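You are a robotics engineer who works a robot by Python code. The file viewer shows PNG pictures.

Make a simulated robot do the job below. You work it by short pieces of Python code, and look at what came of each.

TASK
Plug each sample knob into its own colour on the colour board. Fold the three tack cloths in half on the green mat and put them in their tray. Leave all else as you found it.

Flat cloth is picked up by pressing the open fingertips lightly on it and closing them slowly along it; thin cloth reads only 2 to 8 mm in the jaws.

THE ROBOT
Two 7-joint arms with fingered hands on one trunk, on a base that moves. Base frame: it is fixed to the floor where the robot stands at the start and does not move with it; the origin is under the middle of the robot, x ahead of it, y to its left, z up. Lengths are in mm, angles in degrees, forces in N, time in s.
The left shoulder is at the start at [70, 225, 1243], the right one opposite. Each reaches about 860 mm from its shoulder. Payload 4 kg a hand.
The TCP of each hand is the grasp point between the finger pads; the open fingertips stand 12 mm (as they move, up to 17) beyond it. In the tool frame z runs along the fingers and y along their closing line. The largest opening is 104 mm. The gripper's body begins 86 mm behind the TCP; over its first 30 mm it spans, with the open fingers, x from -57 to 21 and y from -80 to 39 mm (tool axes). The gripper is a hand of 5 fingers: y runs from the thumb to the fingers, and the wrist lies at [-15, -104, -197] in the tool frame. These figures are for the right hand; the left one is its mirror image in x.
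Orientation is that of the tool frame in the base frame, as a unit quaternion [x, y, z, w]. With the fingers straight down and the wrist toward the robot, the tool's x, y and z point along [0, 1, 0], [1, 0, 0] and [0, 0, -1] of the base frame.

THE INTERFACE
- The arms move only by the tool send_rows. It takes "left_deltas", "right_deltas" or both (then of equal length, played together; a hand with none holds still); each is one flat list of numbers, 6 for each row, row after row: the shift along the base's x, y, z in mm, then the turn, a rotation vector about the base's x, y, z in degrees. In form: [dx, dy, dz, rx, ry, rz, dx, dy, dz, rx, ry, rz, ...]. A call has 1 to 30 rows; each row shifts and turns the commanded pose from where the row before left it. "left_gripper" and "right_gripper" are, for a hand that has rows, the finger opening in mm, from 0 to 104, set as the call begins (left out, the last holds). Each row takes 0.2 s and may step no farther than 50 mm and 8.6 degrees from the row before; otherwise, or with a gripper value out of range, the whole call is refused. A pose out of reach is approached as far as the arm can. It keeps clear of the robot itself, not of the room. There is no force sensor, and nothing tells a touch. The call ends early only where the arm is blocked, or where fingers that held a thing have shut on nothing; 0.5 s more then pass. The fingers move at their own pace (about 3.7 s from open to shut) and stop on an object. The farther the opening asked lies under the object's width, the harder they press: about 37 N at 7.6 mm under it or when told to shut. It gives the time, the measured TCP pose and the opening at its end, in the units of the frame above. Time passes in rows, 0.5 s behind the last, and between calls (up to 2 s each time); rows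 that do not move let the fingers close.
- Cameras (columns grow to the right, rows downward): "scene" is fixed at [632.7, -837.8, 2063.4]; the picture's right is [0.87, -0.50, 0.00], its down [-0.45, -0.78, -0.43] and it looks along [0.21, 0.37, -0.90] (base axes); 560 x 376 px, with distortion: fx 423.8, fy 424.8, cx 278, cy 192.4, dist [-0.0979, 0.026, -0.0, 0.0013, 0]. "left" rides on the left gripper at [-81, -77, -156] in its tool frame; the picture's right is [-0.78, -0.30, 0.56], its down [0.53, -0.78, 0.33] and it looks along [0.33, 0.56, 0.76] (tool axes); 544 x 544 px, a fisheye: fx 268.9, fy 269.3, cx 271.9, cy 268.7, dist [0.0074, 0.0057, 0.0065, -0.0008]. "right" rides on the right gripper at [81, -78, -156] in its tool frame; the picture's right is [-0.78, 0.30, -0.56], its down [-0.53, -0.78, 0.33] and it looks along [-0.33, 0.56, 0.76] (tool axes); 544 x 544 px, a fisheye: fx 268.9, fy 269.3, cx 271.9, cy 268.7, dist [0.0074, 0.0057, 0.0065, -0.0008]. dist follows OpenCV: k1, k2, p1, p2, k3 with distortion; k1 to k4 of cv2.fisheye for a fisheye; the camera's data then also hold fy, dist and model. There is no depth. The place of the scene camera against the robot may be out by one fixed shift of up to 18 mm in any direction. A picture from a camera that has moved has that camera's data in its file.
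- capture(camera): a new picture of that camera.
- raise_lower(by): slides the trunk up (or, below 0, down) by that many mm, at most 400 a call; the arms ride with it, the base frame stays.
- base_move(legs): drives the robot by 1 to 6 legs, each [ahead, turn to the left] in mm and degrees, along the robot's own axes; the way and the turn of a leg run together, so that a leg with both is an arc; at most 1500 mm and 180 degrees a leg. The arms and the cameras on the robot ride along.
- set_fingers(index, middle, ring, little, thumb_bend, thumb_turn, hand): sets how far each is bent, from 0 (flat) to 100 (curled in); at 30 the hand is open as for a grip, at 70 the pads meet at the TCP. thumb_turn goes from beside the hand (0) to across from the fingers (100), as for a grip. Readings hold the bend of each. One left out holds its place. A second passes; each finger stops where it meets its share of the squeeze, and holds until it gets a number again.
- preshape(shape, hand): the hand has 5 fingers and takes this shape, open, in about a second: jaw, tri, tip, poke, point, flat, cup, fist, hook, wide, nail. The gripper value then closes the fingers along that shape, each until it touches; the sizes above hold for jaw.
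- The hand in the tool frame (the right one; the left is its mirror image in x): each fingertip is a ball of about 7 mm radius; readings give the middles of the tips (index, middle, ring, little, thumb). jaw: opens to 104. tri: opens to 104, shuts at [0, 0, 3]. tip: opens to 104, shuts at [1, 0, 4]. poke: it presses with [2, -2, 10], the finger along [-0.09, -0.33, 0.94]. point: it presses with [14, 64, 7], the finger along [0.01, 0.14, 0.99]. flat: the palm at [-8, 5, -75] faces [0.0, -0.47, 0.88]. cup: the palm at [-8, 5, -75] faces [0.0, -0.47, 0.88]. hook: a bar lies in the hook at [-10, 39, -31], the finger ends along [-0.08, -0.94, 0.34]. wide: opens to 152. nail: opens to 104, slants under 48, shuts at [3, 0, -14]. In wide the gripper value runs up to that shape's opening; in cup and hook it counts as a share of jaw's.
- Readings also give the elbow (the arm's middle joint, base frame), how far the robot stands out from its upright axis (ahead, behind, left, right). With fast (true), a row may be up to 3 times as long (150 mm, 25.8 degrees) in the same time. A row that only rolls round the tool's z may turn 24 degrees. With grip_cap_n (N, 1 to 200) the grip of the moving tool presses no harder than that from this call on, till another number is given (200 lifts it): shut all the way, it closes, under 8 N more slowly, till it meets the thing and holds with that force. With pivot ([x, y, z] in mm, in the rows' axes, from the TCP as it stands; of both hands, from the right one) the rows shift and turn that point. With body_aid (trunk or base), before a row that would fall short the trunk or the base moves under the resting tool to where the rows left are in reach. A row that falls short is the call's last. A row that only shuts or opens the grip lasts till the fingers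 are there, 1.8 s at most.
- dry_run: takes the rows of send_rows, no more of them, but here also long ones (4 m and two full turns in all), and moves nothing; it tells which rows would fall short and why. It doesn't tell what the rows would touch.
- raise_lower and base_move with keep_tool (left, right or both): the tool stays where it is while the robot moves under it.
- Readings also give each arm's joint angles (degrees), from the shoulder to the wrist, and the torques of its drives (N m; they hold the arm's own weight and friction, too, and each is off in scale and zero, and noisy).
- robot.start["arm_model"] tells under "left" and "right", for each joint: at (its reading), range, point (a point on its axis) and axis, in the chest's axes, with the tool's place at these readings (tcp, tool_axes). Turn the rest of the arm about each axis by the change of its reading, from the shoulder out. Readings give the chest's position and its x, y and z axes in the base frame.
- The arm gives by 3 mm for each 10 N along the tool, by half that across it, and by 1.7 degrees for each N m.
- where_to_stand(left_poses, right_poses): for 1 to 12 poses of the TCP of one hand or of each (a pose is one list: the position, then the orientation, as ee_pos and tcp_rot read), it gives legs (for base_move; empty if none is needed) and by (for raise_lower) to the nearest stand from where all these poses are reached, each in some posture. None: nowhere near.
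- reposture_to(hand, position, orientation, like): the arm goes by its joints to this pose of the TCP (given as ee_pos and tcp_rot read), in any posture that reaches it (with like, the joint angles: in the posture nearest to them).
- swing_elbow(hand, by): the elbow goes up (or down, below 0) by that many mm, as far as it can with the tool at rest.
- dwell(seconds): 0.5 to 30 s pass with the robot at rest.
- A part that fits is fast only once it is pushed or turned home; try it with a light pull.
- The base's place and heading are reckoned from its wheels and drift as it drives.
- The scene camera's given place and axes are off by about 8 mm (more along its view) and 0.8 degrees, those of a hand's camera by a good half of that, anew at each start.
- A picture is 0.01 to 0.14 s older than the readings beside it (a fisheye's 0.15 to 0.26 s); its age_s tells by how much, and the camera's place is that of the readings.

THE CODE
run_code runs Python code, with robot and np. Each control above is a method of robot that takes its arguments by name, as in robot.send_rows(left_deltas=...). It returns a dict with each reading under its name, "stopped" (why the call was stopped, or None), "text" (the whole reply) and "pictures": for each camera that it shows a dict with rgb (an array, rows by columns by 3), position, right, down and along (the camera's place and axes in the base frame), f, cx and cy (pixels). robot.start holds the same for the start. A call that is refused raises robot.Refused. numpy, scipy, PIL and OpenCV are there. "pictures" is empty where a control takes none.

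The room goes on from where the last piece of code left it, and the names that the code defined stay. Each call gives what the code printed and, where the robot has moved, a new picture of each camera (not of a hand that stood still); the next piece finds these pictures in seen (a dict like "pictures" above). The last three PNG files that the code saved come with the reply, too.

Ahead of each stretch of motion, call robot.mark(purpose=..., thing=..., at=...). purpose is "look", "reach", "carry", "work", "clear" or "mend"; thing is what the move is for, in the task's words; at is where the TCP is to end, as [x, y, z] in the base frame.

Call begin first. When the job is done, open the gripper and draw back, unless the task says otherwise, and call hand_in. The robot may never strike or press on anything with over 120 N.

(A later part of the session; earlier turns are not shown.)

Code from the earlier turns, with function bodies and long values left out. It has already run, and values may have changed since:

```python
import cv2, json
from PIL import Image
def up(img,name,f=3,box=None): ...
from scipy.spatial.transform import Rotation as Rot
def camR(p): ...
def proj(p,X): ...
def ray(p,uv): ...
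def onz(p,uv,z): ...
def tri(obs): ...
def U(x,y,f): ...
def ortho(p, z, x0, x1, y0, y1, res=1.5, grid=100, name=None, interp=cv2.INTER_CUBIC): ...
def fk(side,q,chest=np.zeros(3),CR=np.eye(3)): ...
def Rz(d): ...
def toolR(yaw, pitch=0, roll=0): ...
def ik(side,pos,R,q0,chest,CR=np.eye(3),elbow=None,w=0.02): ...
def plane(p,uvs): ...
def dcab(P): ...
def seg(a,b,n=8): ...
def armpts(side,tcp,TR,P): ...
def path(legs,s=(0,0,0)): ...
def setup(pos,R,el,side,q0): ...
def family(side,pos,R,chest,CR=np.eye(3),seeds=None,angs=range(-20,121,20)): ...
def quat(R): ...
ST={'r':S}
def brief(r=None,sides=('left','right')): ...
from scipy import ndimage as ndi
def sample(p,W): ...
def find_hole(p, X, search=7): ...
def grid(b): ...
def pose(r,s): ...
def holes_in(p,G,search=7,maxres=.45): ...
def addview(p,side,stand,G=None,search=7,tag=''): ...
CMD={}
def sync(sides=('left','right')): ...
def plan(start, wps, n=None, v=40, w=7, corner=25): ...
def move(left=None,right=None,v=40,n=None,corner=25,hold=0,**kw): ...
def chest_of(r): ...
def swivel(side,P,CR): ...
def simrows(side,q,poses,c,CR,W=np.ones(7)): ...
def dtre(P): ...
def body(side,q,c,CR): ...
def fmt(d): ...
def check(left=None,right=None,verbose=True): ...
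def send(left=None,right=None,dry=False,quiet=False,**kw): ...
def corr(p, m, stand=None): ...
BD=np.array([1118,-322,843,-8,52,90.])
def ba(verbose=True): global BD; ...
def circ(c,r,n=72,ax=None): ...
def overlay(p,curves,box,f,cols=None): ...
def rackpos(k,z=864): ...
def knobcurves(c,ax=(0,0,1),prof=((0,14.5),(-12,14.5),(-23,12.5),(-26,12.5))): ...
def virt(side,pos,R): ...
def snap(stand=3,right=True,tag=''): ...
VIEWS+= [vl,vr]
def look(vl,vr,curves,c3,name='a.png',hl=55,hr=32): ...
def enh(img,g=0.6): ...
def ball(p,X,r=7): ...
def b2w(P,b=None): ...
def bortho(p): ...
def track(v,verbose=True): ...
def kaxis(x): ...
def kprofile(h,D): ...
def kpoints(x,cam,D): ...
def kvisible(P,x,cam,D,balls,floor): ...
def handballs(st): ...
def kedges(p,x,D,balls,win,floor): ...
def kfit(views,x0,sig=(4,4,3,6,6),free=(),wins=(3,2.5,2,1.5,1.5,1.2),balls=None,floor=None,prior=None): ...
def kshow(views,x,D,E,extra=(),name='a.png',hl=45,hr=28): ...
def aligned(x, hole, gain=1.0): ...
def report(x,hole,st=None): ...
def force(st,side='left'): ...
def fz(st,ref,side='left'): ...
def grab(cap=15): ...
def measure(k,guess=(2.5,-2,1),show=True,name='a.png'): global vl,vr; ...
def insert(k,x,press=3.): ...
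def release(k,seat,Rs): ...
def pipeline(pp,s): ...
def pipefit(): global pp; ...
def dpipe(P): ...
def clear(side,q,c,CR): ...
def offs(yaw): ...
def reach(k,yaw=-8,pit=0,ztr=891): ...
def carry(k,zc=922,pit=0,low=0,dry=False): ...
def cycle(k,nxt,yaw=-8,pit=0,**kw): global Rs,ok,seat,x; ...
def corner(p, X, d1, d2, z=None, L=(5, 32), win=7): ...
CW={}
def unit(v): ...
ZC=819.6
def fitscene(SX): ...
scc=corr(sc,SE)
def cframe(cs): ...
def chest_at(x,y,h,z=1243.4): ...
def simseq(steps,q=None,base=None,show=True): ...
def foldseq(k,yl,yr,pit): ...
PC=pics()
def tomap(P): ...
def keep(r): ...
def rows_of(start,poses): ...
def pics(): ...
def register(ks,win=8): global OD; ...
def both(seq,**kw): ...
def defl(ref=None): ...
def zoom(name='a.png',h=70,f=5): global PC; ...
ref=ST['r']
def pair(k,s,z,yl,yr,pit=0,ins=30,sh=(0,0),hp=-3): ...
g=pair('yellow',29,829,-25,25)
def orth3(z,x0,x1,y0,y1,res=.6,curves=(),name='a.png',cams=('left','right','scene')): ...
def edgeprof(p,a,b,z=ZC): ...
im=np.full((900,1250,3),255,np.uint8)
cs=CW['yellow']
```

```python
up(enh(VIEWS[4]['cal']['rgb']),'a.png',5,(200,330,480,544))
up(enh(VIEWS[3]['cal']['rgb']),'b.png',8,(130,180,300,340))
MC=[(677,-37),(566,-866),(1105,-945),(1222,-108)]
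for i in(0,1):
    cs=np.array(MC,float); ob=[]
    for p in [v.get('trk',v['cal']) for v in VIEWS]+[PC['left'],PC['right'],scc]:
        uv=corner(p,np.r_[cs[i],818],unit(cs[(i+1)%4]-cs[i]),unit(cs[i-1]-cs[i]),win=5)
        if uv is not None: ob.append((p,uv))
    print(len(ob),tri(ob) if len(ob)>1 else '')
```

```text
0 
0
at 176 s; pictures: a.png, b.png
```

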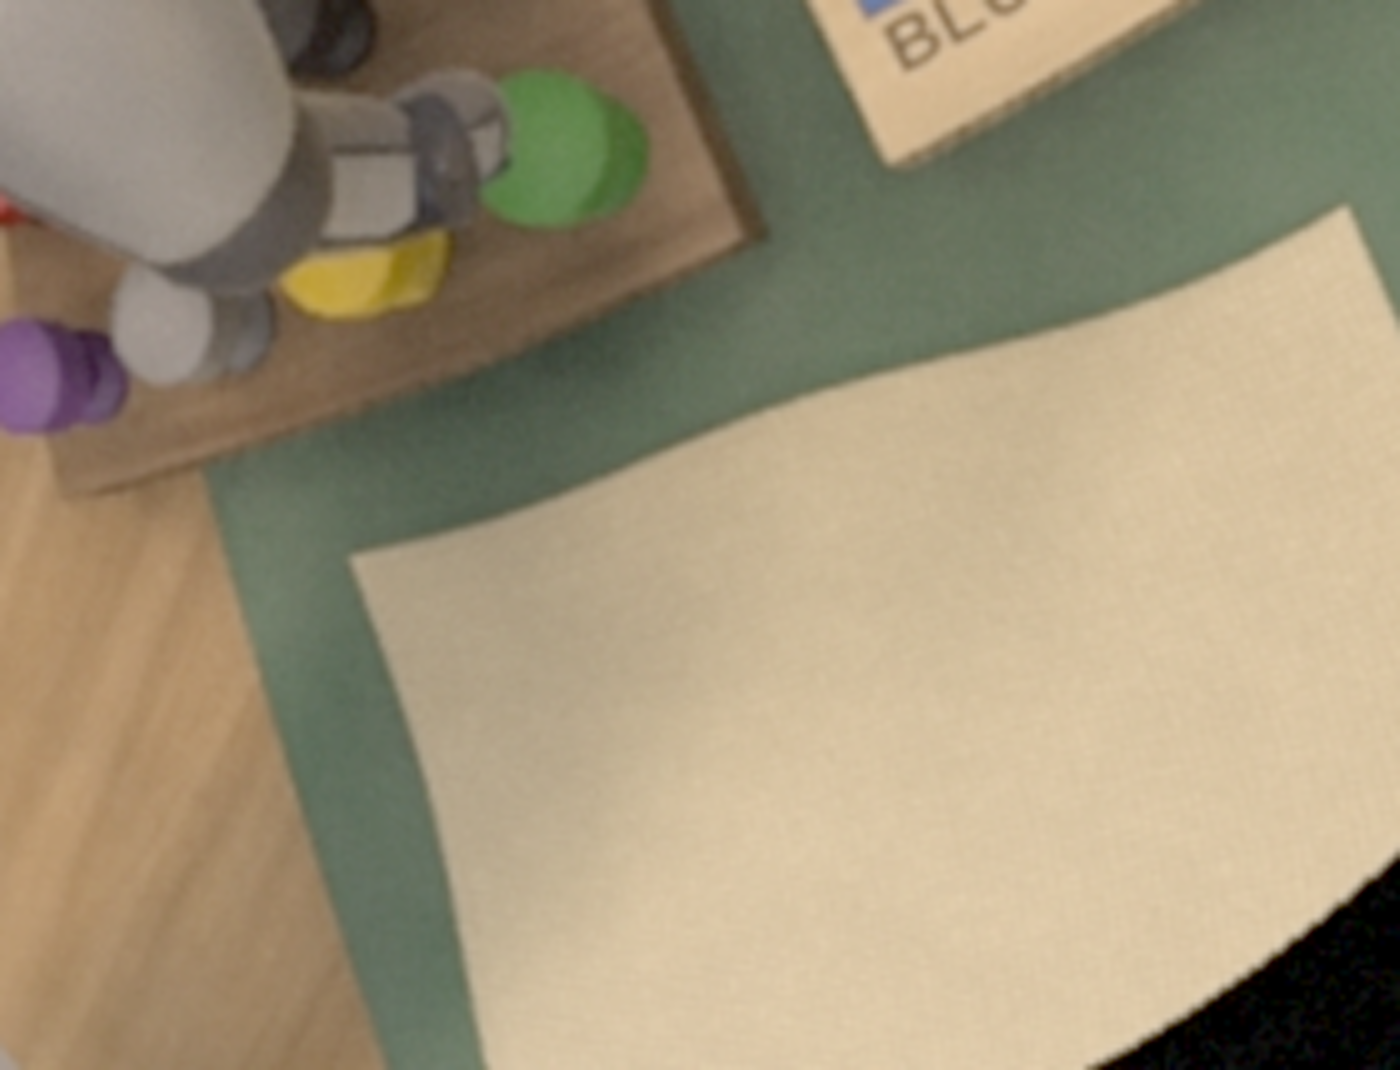

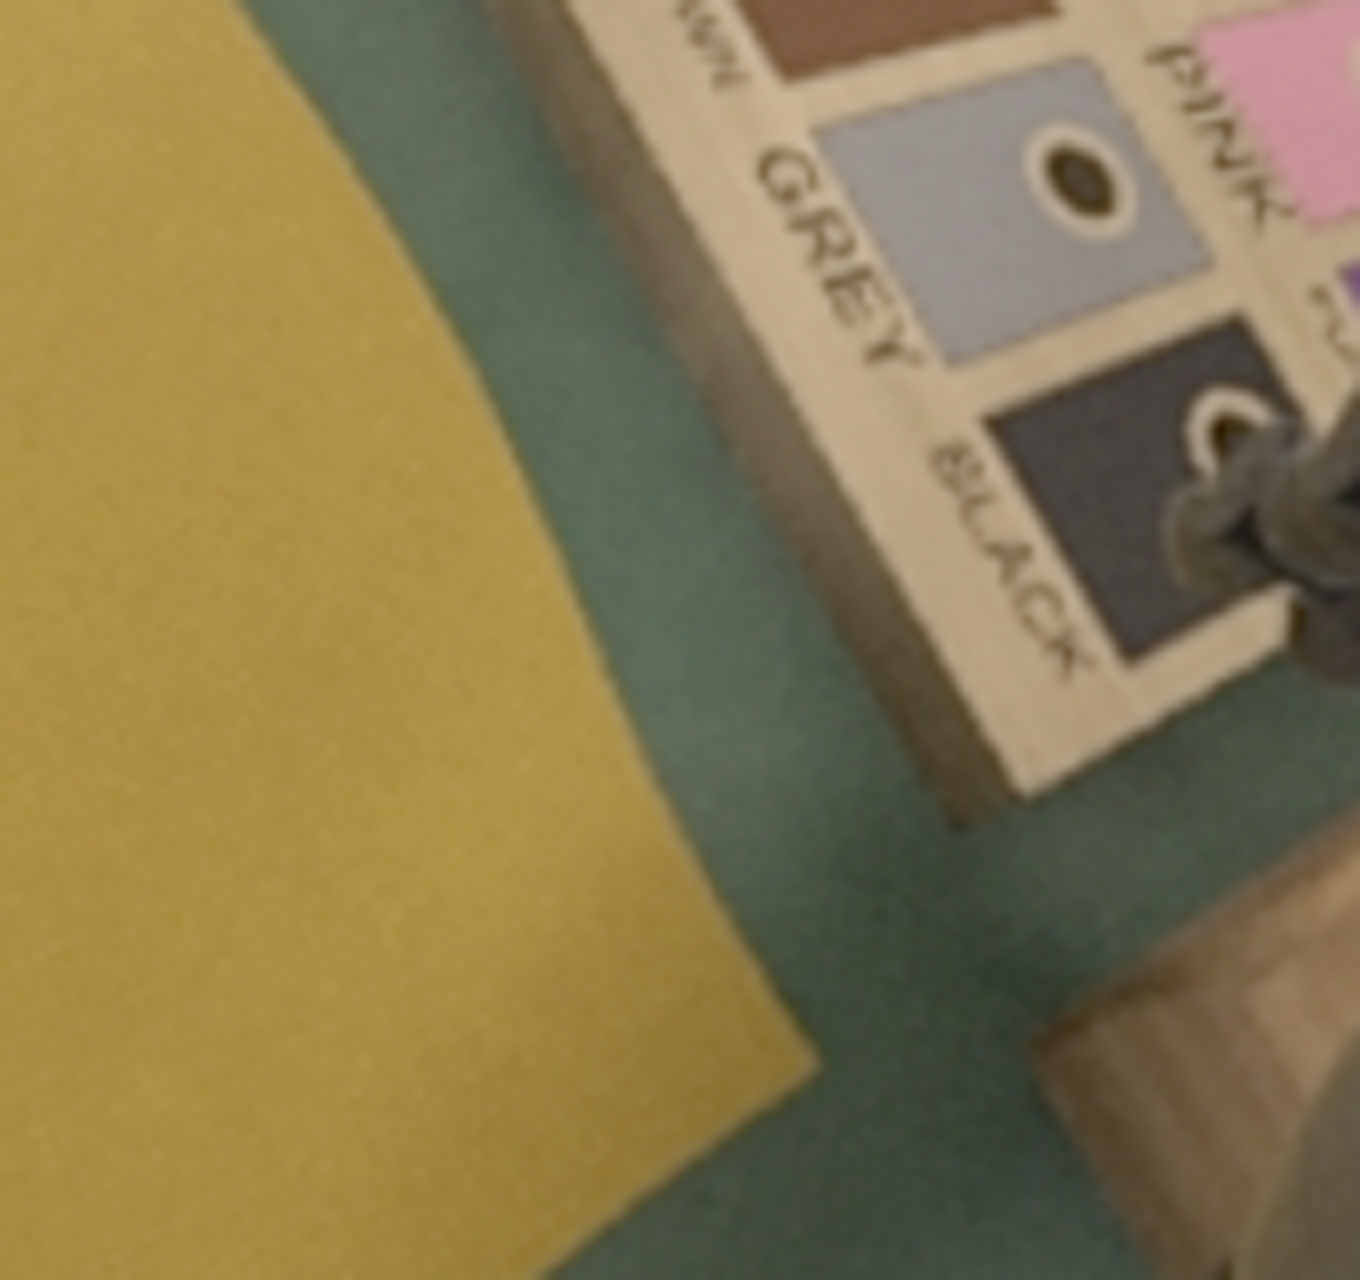

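```python
def footz(p,top,bot):
    X=onz(p,top,BD[2])[0]; zs=np.arange(805,830,.1); e=[np.linalg.norm(proj(p,[X[0],X[1],z])[0]-bot) for z in zs]; print(X,zs[np.argmin(e)].round(1),round(min(e),2))
footz(VIEWS[3]['cal'],U(1028,797,8)+[130,180],U(962,830,8)+[130,180])
footz(VIEWS[7]['trk'],U(403,903,4)+[0,20],U(385,950,4)+[0,20])
footz(VIEWS[3]['cal'],U(402,767,9)+[105,0],U(367,868,9)+[105,0])
```

```text
[ 918.9 -590.   838.5] 820.5 0.51
[ 917.9 -591.1  838.5] 822.4 0.19
[ 963.9 -272.3  838.5] 816.7 0.02
at 176 s; pictures: none, as the robot has not moved
```

```python
CW['yellow'][:,:2]+=[-2.2,0]
robot.mark(purpose='mend',thing='yellow tack cloth (new pinch after an empty one)',at=pair('yellow',42,832,-25,25)[0][0].round().tolist())
r=both([pair('yellow',31,836,-25,25),pair('yellow',36,842,-25,25)]+[pair('yellow',42,843,-25,25,hp=-2)],quiet=True)
r=both([pair('yellow',42,843,-25,25,hp=-2)],lg=62,rg=62,quiet=True); defl(); ref=ST['r']
```

```text
left tcp [ 692.4 -376.1  843.1] defl [0.5 0.  0.1] w 63.4 F  [[-7.2, 38.2, 2.5], [10.9, 38.6, 3.3], [27.9, 37.7, -0.1], [0.8, -39.9, 2.7]]
  right tcp [ 670.4 -544.5  842.9] defl [ 0.1  0.2 -0.1] w 60.8 F  [[5.2, 37.7, 3.6], [-10.7, 38.1, 4.5], [-27.8, 39.5, -0.3], [0.3, -38.8, 2.4]]
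at 179 s; pictures: scene, right, left
```

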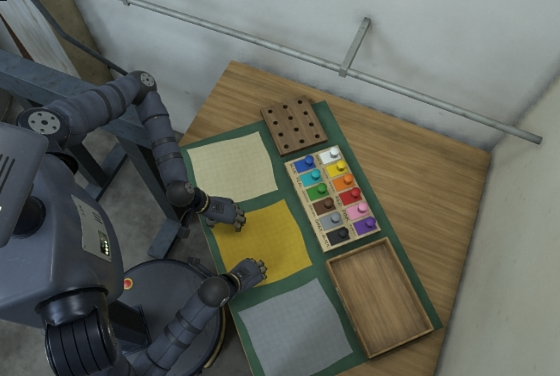

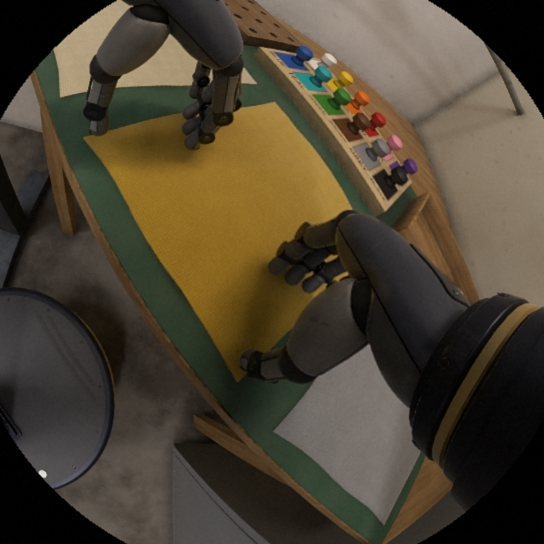

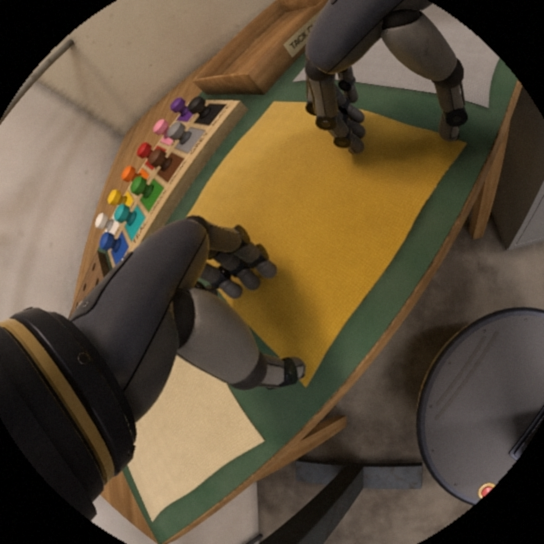

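```python
g=pair('yellow',42,831,-25,25,hp=-1)
r=both([pair('yellow',42,835,-25,25,hp=-1),g],quiet=True); defl(ref)
for w in(56,50):
    r=both([g],lg=w,rg=w,quiet=True); print(r['t']); defl(ref)
zoom()
```

```text
left tcp [ 693.  -376.2  832.8] defl [ 1.1 -0.1  1.8] w 63.0 F [1. 0. 5.] [[-7.2, 38.2, 2.5], [11.5, 37.2, 2.8], [27.9, 37.7, -0.1], [-0.3, -39.5, 2.4]]
  right tcp [ 671.  -544.2  832.8] defl [0.7 0.5 1.8] w 60.5 F [2. 1. 3.] [[6.1, 37.2, 3.8], [-10.6, 38.2, 3.2], [-27.8, 39.5, -0.3], [0.3, -38.8, 2.4]]
STOPPED stopped in row 1 (left hand): the held thing left the tool; the commanded pose is now the measured one
180.8
  left tcp [ 691.2 -375.7  832.9] defl [0. 0. 0.] w 56.9 F [-3.  3.  8.] [[-6.2, 36.9, 4.2], [11.1, 37.1, 2.5], [28.1, 36.1, 0.3], [1.0, -35.7, 2.6]]
  right tcp [ 671.8 -544.1  833.1] defl [0. 0. 0.] w 34.6 F [2. 1. 1.] [[6.5, 24.7, 3.9], [-10.7, 24.7, 3.3], [-27.9, 22.1, -0.2], [1.6, -18.4, 2.8]]
181.6
  left tcp [ 694.  -377.6  832.6] defl [ 2.1 -1.5  1.6] w 46.8 F [2. 0. 7.] [[-6.3, 31.0, 3.6], [11.0, 33.6, 2.5], [27.3, 31.2, -0.6], [-1.1, -25.1, 2.3]]
  right tcp [ 669.5 -544.7  832.7] defl [-0.8 -0.   1.7] w 43.6 F [-0.  1.  4.] [[5.9, 28.3, 3.0], [-11.6, 30.0, 2.9], [-26.9, 31.5, 0.4], [0.4, -31.2, 2.7]]
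at 182 s; pictures: scene, right, left, a.png
```

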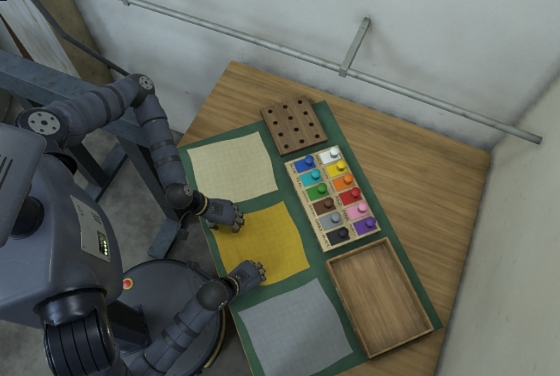

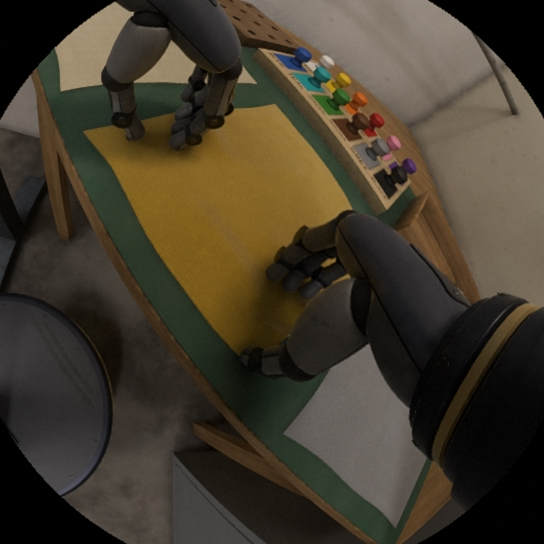

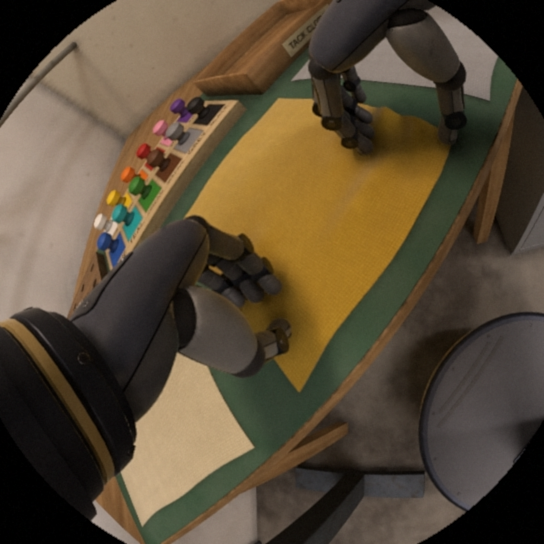

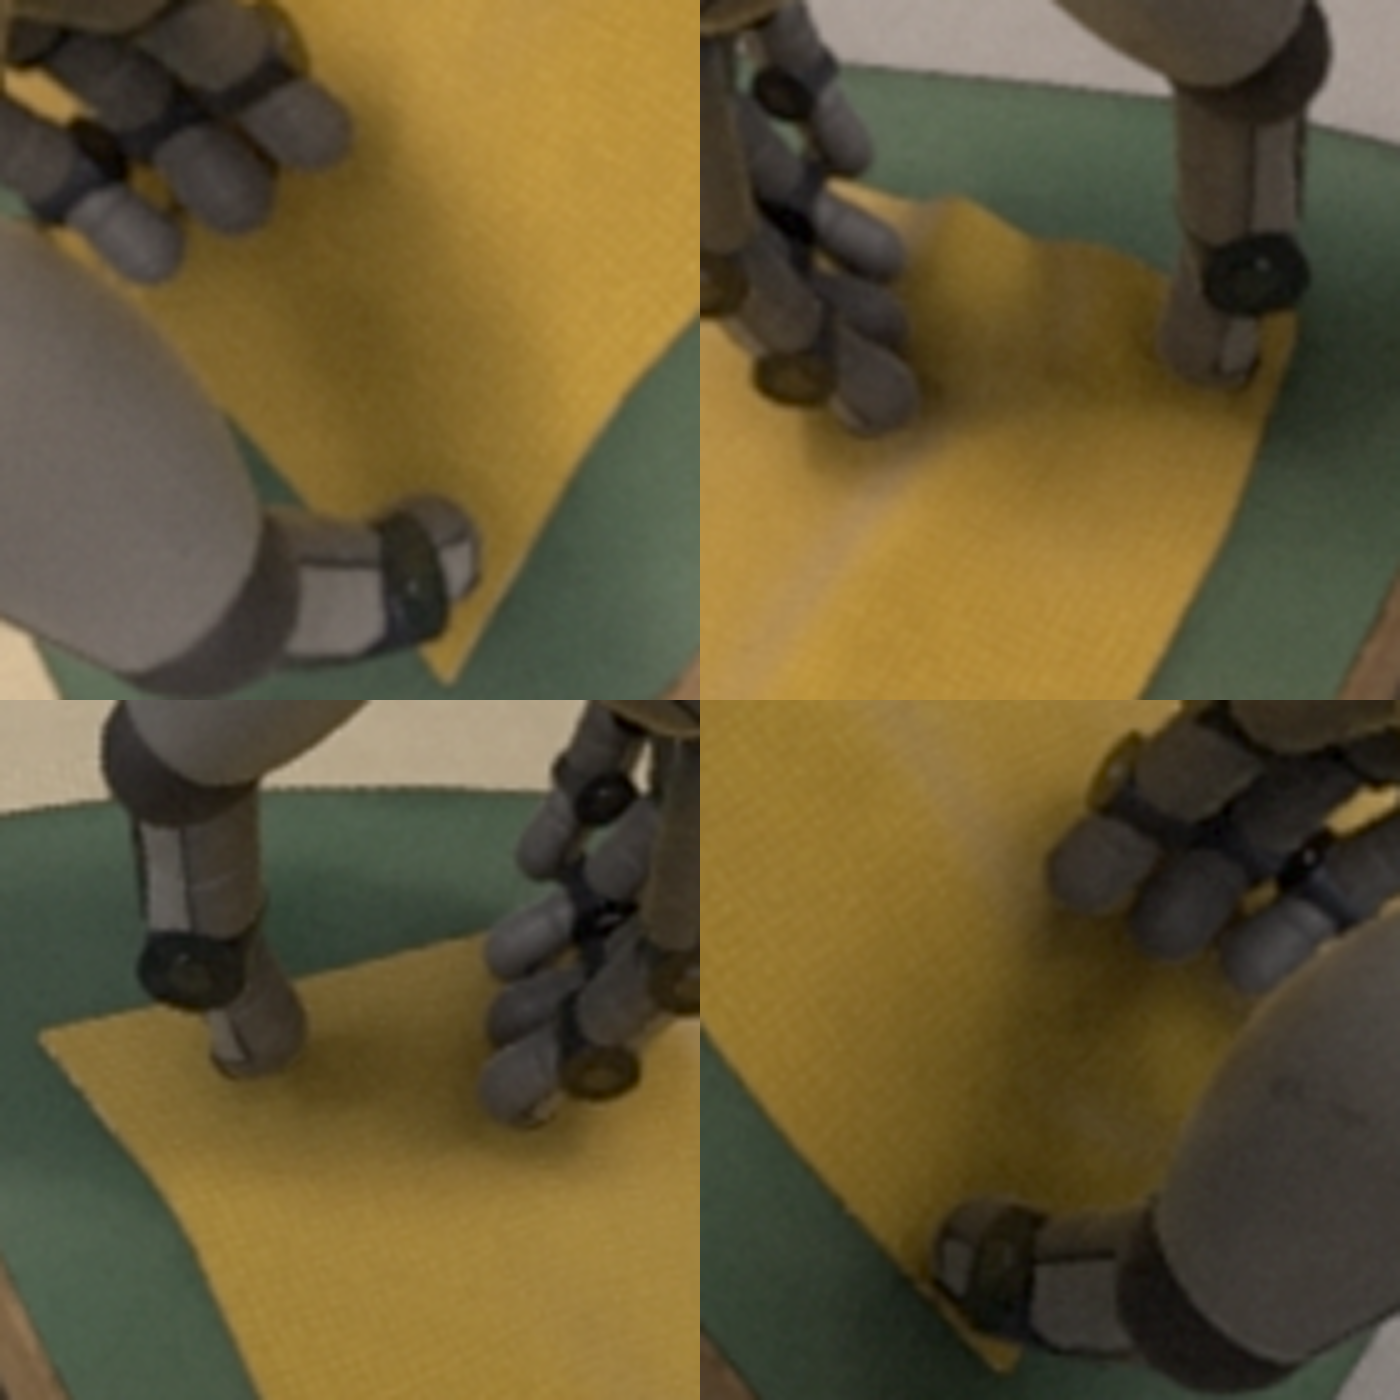

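```python
g=pair('yellow',42,832.2,-25,25,hp=-1)
r=both([g],lg=0,rg=0,grip_cap_n=5,quiet=True); print(r['t']); defl(ref)
r=both([g],lg=0,rg=0,grip_cap_n=5,quiet=True); print(r['t']); defl(ref)
zoom()
```

```text
183.8
  left tcp [ 694.3 -378.2  833. ] defl [ 2.4 -2.1  0.8] w 40.7 F [ 1. -2.  5.] [[-6.2, 30.8, 3.4], [11.1, 24.8, 3.9], [28.0, 24.2, -0.2], [-0.7, -27.2, 2.9]]
  right tcp [ 671.  -544.7  833. ] defl [ 0.7 -0.   0.8] w 27.7 F [2. 2. 2.] [[6.3, 18.7, 3.3], [-11.2, 21.2, 4.0], [-27.4, 16.0, -0.2], [0.5, -16.9, 2.2]]
184.6
  left tcp [ 693.8 -378.   833.4] defl [ 1.9 -1.9  1.2] w 22.3 F [ 1. -2.  7.] [[-5.7, 30.8, 5.3], [11.7, 12.8, 4.7], [27.9, 10.1, 0.5], [0.0, -17.9, 3.1]]
  right tcp [ 670.6 -544.9  832.8] defl [ 0.3 -0.2  0.6] w 20.9 F [2. 1. 3.] [[6.7, 13.8, 3.4], [-10.5, 16.1, 2.7], [-27.2, 12.2, -0.5], [0.4, -12.6, 1.0]]
at 185 s; pictures: scene, right, left, a.png
```

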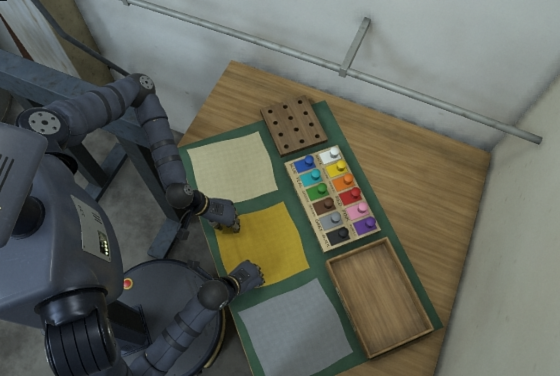

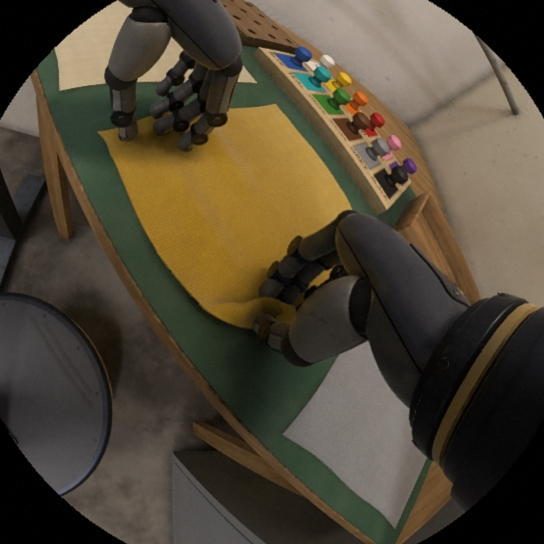

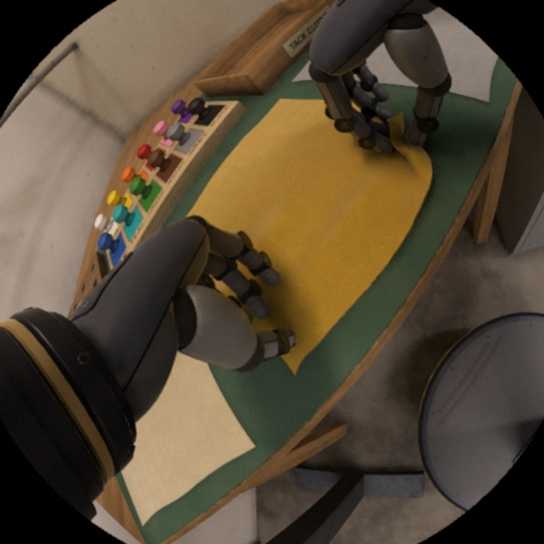

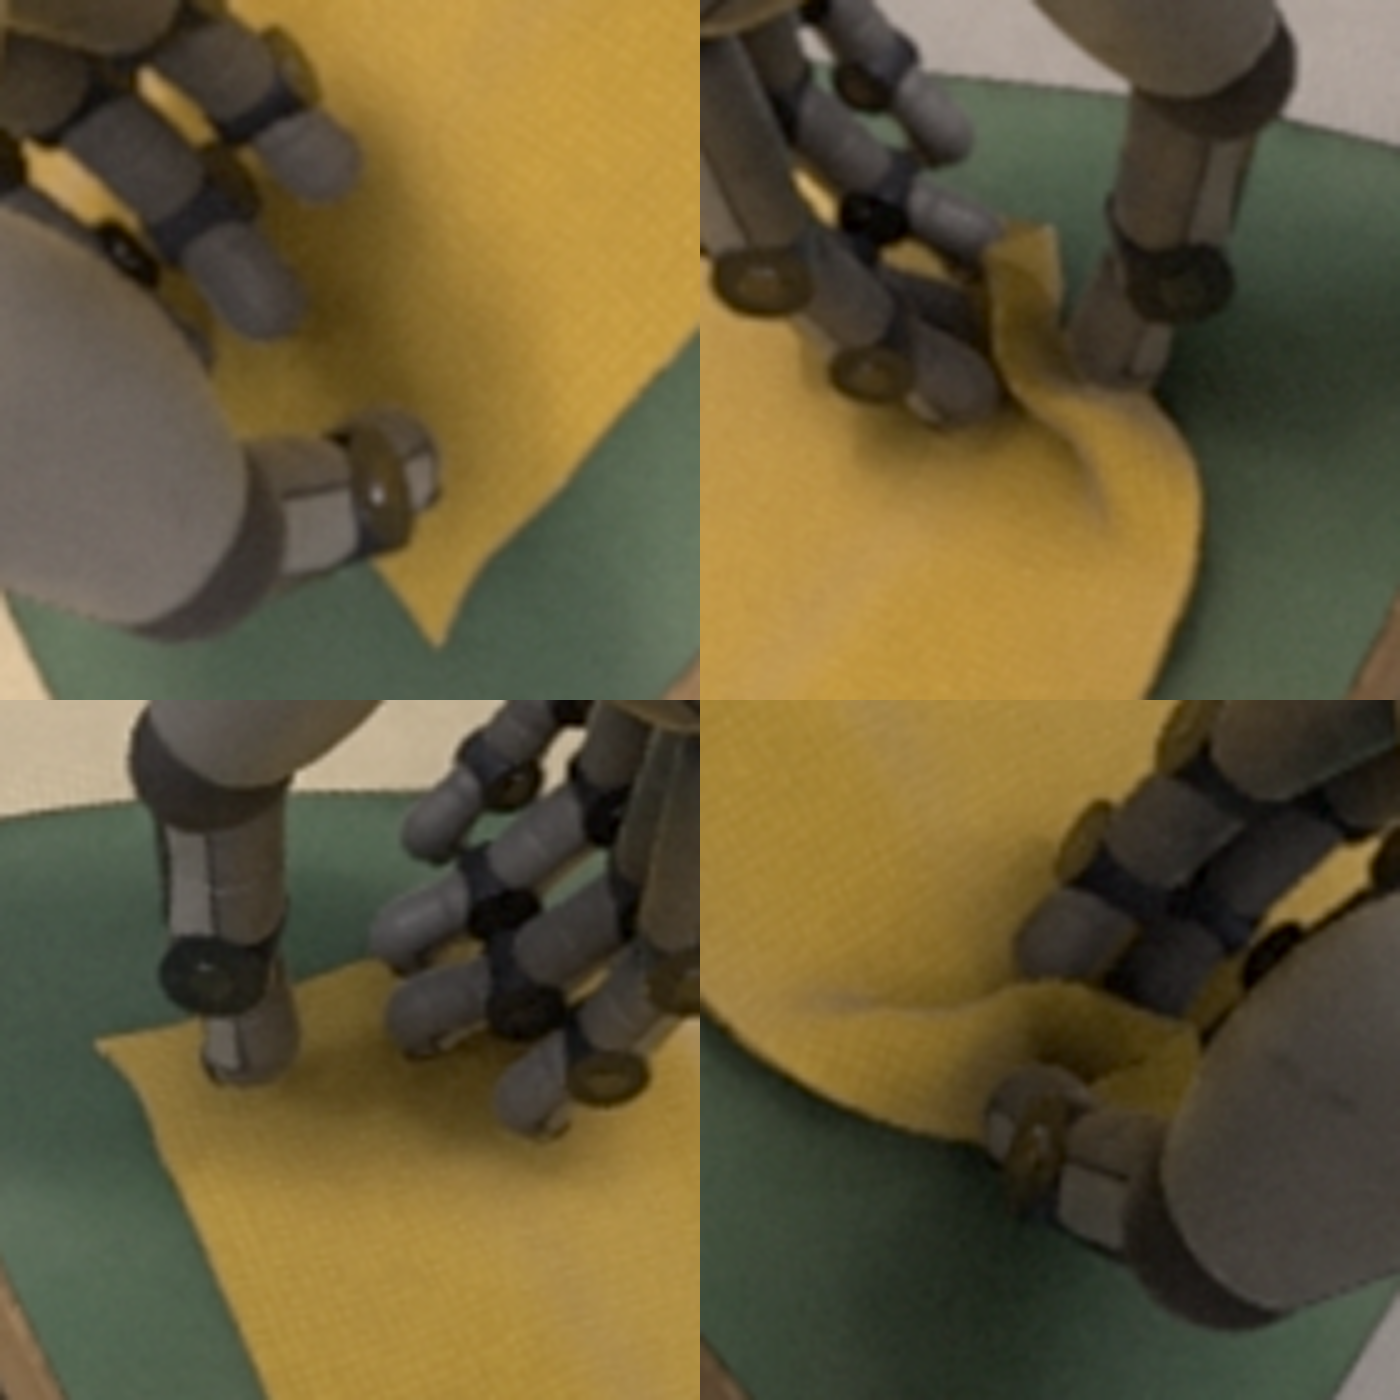

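```python
def tipc(s,r=7):
    t,R=pose(ST['r'],s); return [circ(t+R@np.array(f),r) for f in ST['r'][s+'_fingertips']]
orth3(ZC,590,950,-630,-310,curves=[CW['yellow']]+tipc('left')+tipc('right'))
for s in('left','right'):
    t,R=pose(ST['r'],s); print(s,[(t+R@np.array(f))[2].round(1) for f in ST['r'][s+'_fingertips']],ST['r'][s+'_joint torques'],ref[s+'_joint torques'])
```

```text
left [np.float64(827.8), np.float64(828.5), np.float64(832.7), np.float64(845.1), np.float64(830.5)] [11.08, 2.18, 2.32, 1.53, 0.09, -0.57, -0.58] [14.12, 0.82, 4.44, 3.04, -0.41, 0.16, -0.49]
right [np.float64(829.3), np.float64(829.9), np.float64(833.1), np.float64(844.5), np.float64(832.0)] [2.46, 1.84, 1.79, 6.29, -0.06, 0.29, -0.2] [3.91, 0.93, 1.83, 7.66, -0.05, 0.95, -0.18]
at 185 s; pictures: a.png
```

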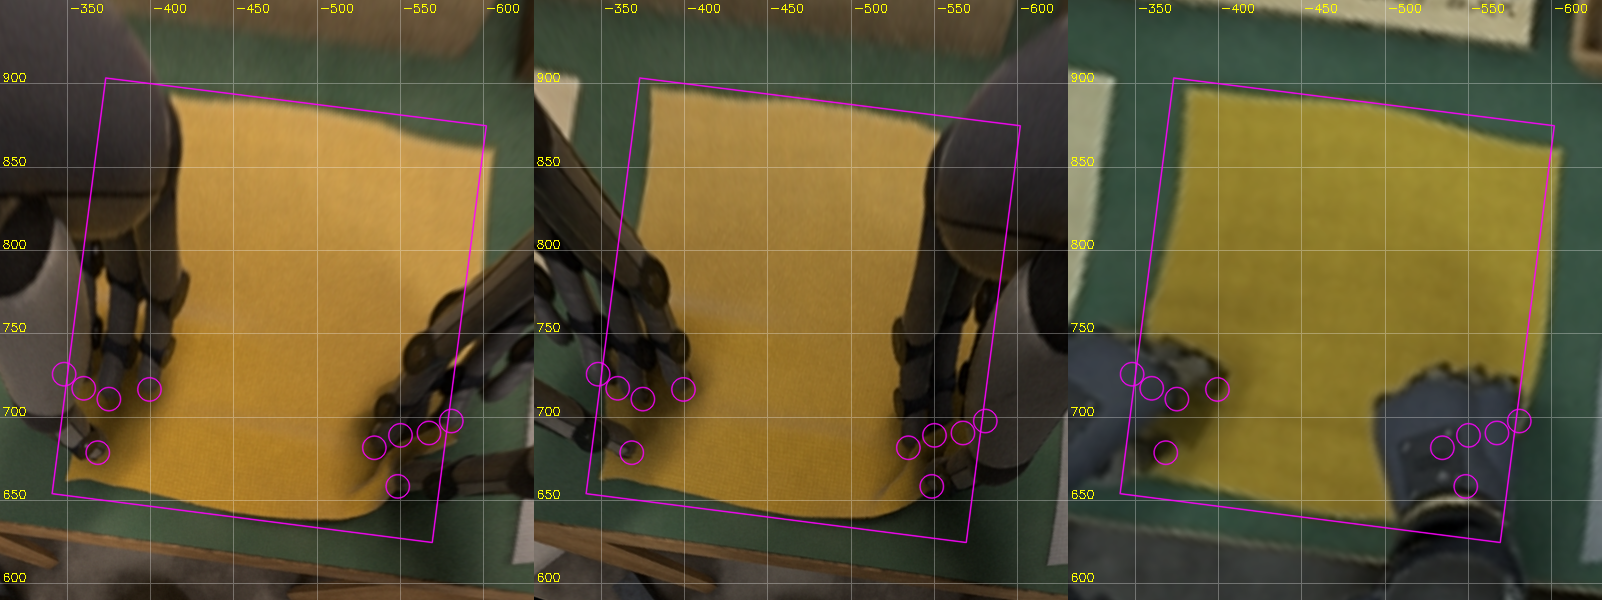

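```python
gl=lambda z:pair('yellow',42,z,-25,25,hp=-1,sh=(7,-8))[0]
send(left=[(CMD['left'][0]+[0,0,5],CMD['left'][1]),gl(841)],lg=40,quiet=True)
send(left=[gl(841)],lg=60,quiet=True); defl(ref)
r=send(left=[gl(836),gl(833.6)],quiet=True); defl(ref)
def tipz():
    for s in('left','right'):
        t,R=pose(ST['r'],s); print('  ',s,'tip z',[float((t+R@np.array(ST['r'][s+'_fingertips'][i]))[2].round(1)) for i in(0,1,2,4)],'w',ST['r'][s+'_gripper_width'])
tipz()
r=send(left=[gl(833.6)],lg=0,grip_cap_n=5,quiet=True); print(r['t']); tipz()
r=send(left=[gl(833.6)]*6,lg=0,grip_cap_n=5,quiet=True); print(r['t']); tipz(); defl(ref)
zoom()
```

```text
left tcp [ 700.2 -384.   839.2] defl [ 1.3  0.1 -1.8] w 58.7 F [-0. -0. -1.] [[-5.3, 37.4, 3.7], [10.7, 36.7, 4.8], [28.4, 37.0, -0.3], [-0.5, -38.1, 2.5]]
  right tcp [ 670.9 -544.8  832.7] defl [ 0.6 -0.1  0.5] w 9.7 F [1. 0. 3.] [[6.0, 7.9, 2.3], [-10.8, 9.6, 4.7], [-26.9, 5.4, -0.3], [1.3, -8.0, 0.9]]
  left tcp [ 699.8 -384.4  833.1] defl [ 0.9 -0.3 -0.5] w 58.3 F [ 1. -1.  1.] [[-5.6, 36.5, 4.4], [10.7, 36.7, 4.8], [28.4, 37.0, -0.3], [-0.5, -38.1, 2.5]]
  right tcp [ 670.4 -544.9  832.7] defl [ 0.1 -0.2  0.5] w 6.8 F [-0. -0.  3.] [[6.0, 7.9, 2.3], [-10.7, 9.4, 3.7], [-27.4, 5.2, -0.1], [1.1, -7.7, 2.2]]
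   left tip z [828.2, 827.8, 832.8, 831.1] w 58.3
   right tip z [830.3, 828.8, 832.6, 830.6] w 6.8
191.4
   left tip z [829.6, 828.4, 832.9, 831.6] w 0.0
   right tip z [828.0, 828.8, 832.6, 830.6] w 6.8
192.6
   left tip z [829.5, 828.7, 832.8, 831.9] w 0.0
   right tip z [828.0, 828.8, 832.6, 830.6] w 6.8
  left tcp [ 700.3 -384.8  832.8] defl [ 1.4 -0.7 -0.8] w 0.0 F [ 1. -1.  3.] [[-6.7, 18.6, 3.0], [10.9, -0.3, 4.1], [27.4, 5.8, -0.2], [-2.4, 2.4, 0.9]]
  right tcp [ 670.4 -545.   832.7] defl [ 0.1 -0.3  0.5] w 6.8 F [0. 0. 3.] [[6.2, 7.5, 4.6], [-10.7, 9.4, 3.7], [-27.4, 5.2, -0.1], [1.1, -7.7, 2.2]]
at 193 s; pictures: scene, right, left, a.png
```

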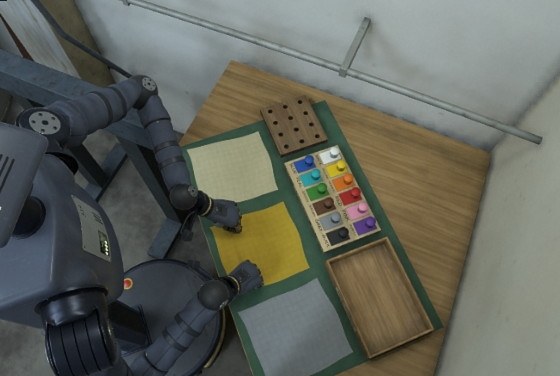

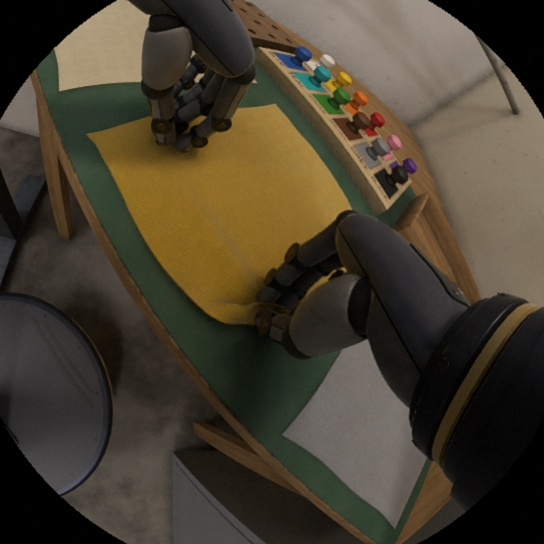

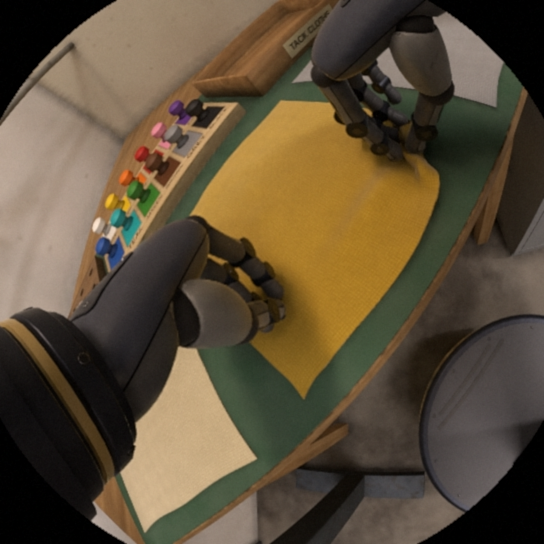

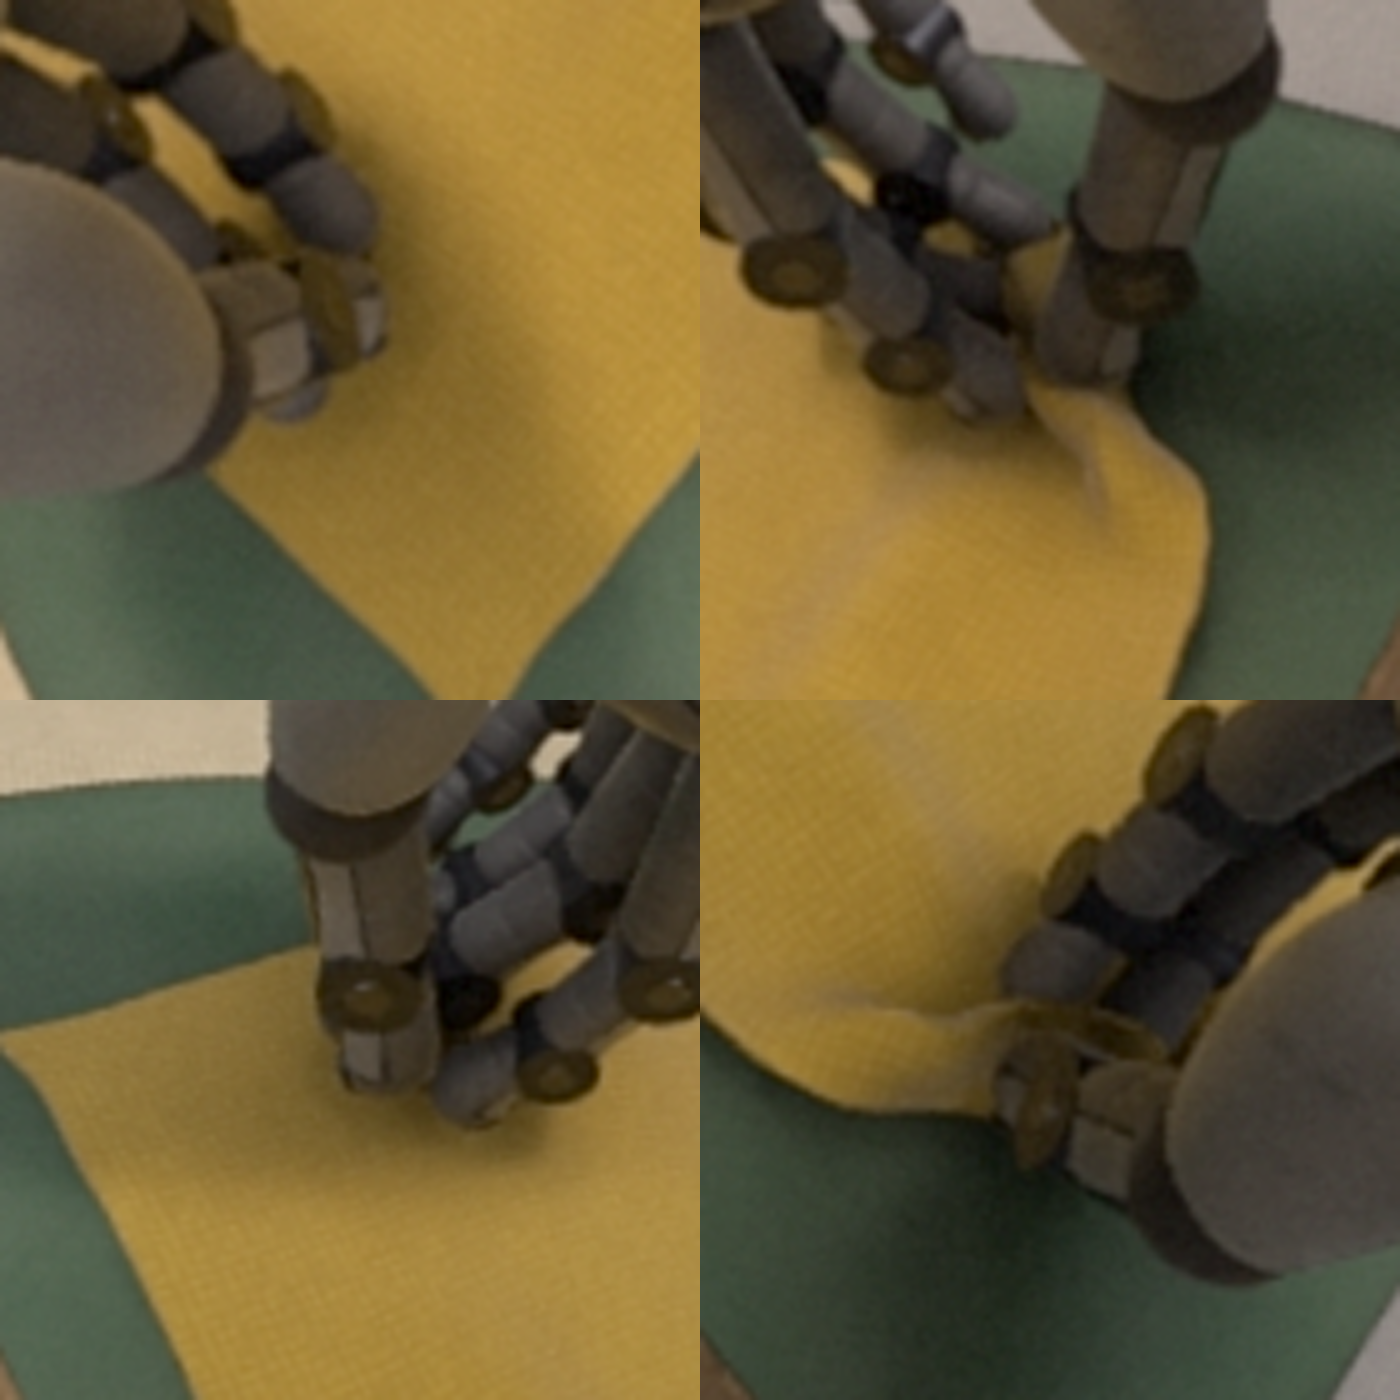

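```python
orth3(ZC,590,950,-630,-310,curves=[CW['yellow']]+tipc('left')+tipc('right'))
for s in('left','right'):
    t,R=pose(ST['r'],s); Rc=CMD[s][1]; print(s,'rot err (hand axes)',np.degrees(Rot.from_matrix(Rc.T@R).as_rotvec()).round(2).tolist(),'y axis z',round(np.degrees(R[2,1]),2),'x axis z',round(np.degrees(R[2,0]),2))
```

```text
left rot err (hand axes) [-0.02, -0.12, 0.04] y axis z -0.98 x axis z -0.12
right rot err (hand axes) [-0.13, 0.22, 0.03] y axis z -0.87 x axis z 0.22
at 193 s; pictures: a.png
```

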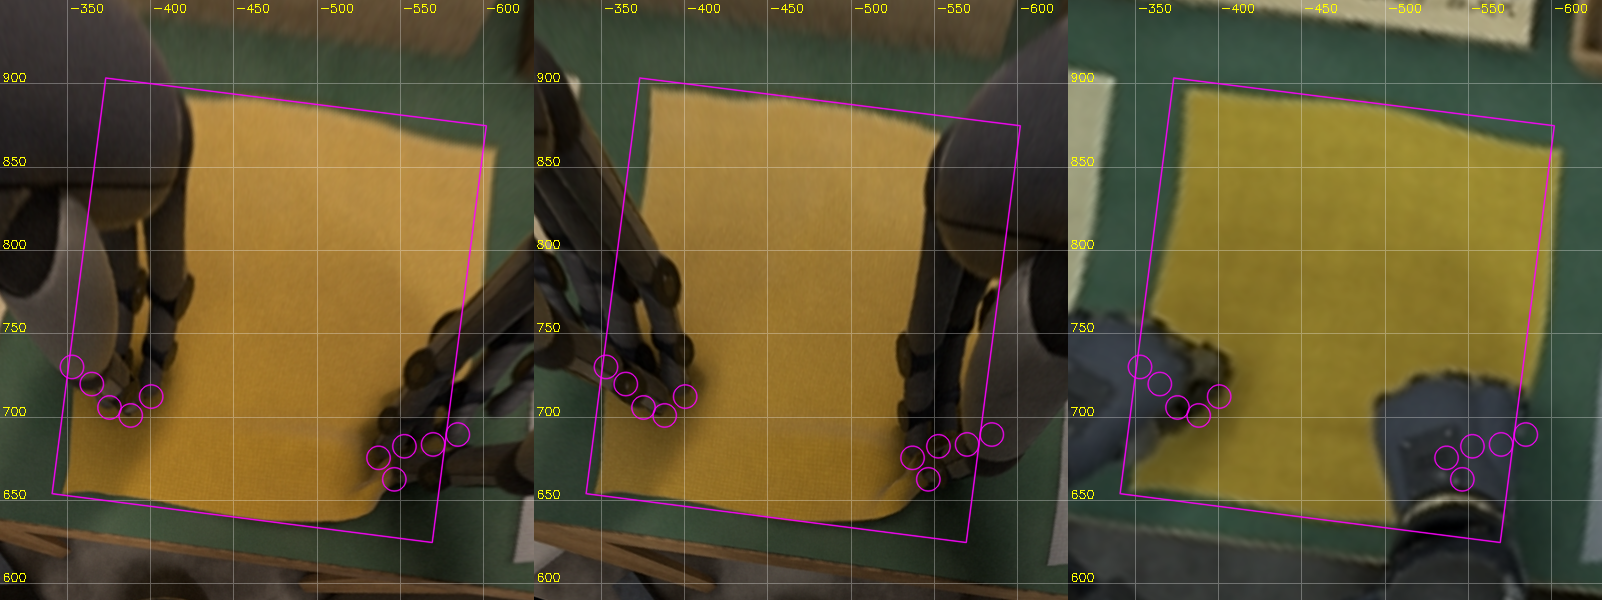

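```python
gl=lambda z,hp=0:pair('yellow',47,z,-25,25,hp=hp,ins=33,sh=(1,-6))[0]
send(left=[(CMD['left'][0]+[0,0,5],CMD['left'][1]),gl(840)],quiet=True)
send(left=[gl(840)],lg=70,quiet=True)
r=send(left=[gl(837),gl(834.7)],quiet=True); defl(ref); tipz()
def clothmask(p,k,x0,x1,y0,y1,res=.5):
    im=ortho(p,ZC,x0,x1,y0,y1,res,0).astype(float); return im
def flow(pa,pb,pts,h=12):
    o=[]
    for X in pts:
        a=ortho(pa,ZC,X[0]-h,X[0]+h,X[1]-h,X[1]+h,.5,0); b=ortho(pb,ZC,X[0]-h-14,X[0]+h+14,X[1]-h-14,X[1]+h+14,.5,0)
        C=cv2.matchTemplate(b,a,cv2.TM_CCOEFF_NORMED); i,j=np.unravel_index(C.argmax(),C.shape); o.append(((14-i*.5),(14-j*.5),round(float(C.max()),2)))
    return o
PA=pics(); NLc=np.array([655,-348]); FLc=np.array([897,-380])
r=send(left=[gl(834.7)]*2,lg=62,quiet=True); tipz(); PC=pics()
print('NL',flow(PA['right'],PC['right'],[NLc+[-3,3]],8),flow(PA['left'],PC['left'],[NLc+[-3,0]],8),'FL',flow(PA['right'],PC['right'],[FLc])); zoom()
```

```text
left tcp [ 698.9 -386.   833.1] defl [ 1.4 -0.3 -1.6] w 68.4 F [0. 1. 0.] [[-5.4, 42.2, 4.2], [11.4, 41.6, 4.2], [29.0, 42.0, 0.3], [-0.1, -43.2, 3.0]]
  right tcp [ 670.4 -544.9  832.7] defl [ 0.1 -0.2  0.5] w 6.8 F [-0.  0.  3.] [[5.7, 7.9, 3.4], [-10.7, 9.4, 3.7], [-27.4, 5.2, -0.1], [1.1, -7.7, 2.2]]
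   left tip z [828.9, 828.9, 832.8, 830.1] w 68.4
   right tip z [829.2, 828.8, 832.6, 830.6] w 6.8
   left tip z [828.7, 828.8, 833.5, 829.2] w 52.9
   right tip z [829.2, 828.8, 832.6, 830.6] w 6.8
NL [(np.float64(2.5), np.float64(-1.5), 0.98)] [(np.float64(3.0), np.float64(-0.5), 0.99)] FL [(np.float64(-2.0), np.float64(1.5), 1.0)]
at 196 s; pictures: scene, left, a.png
```

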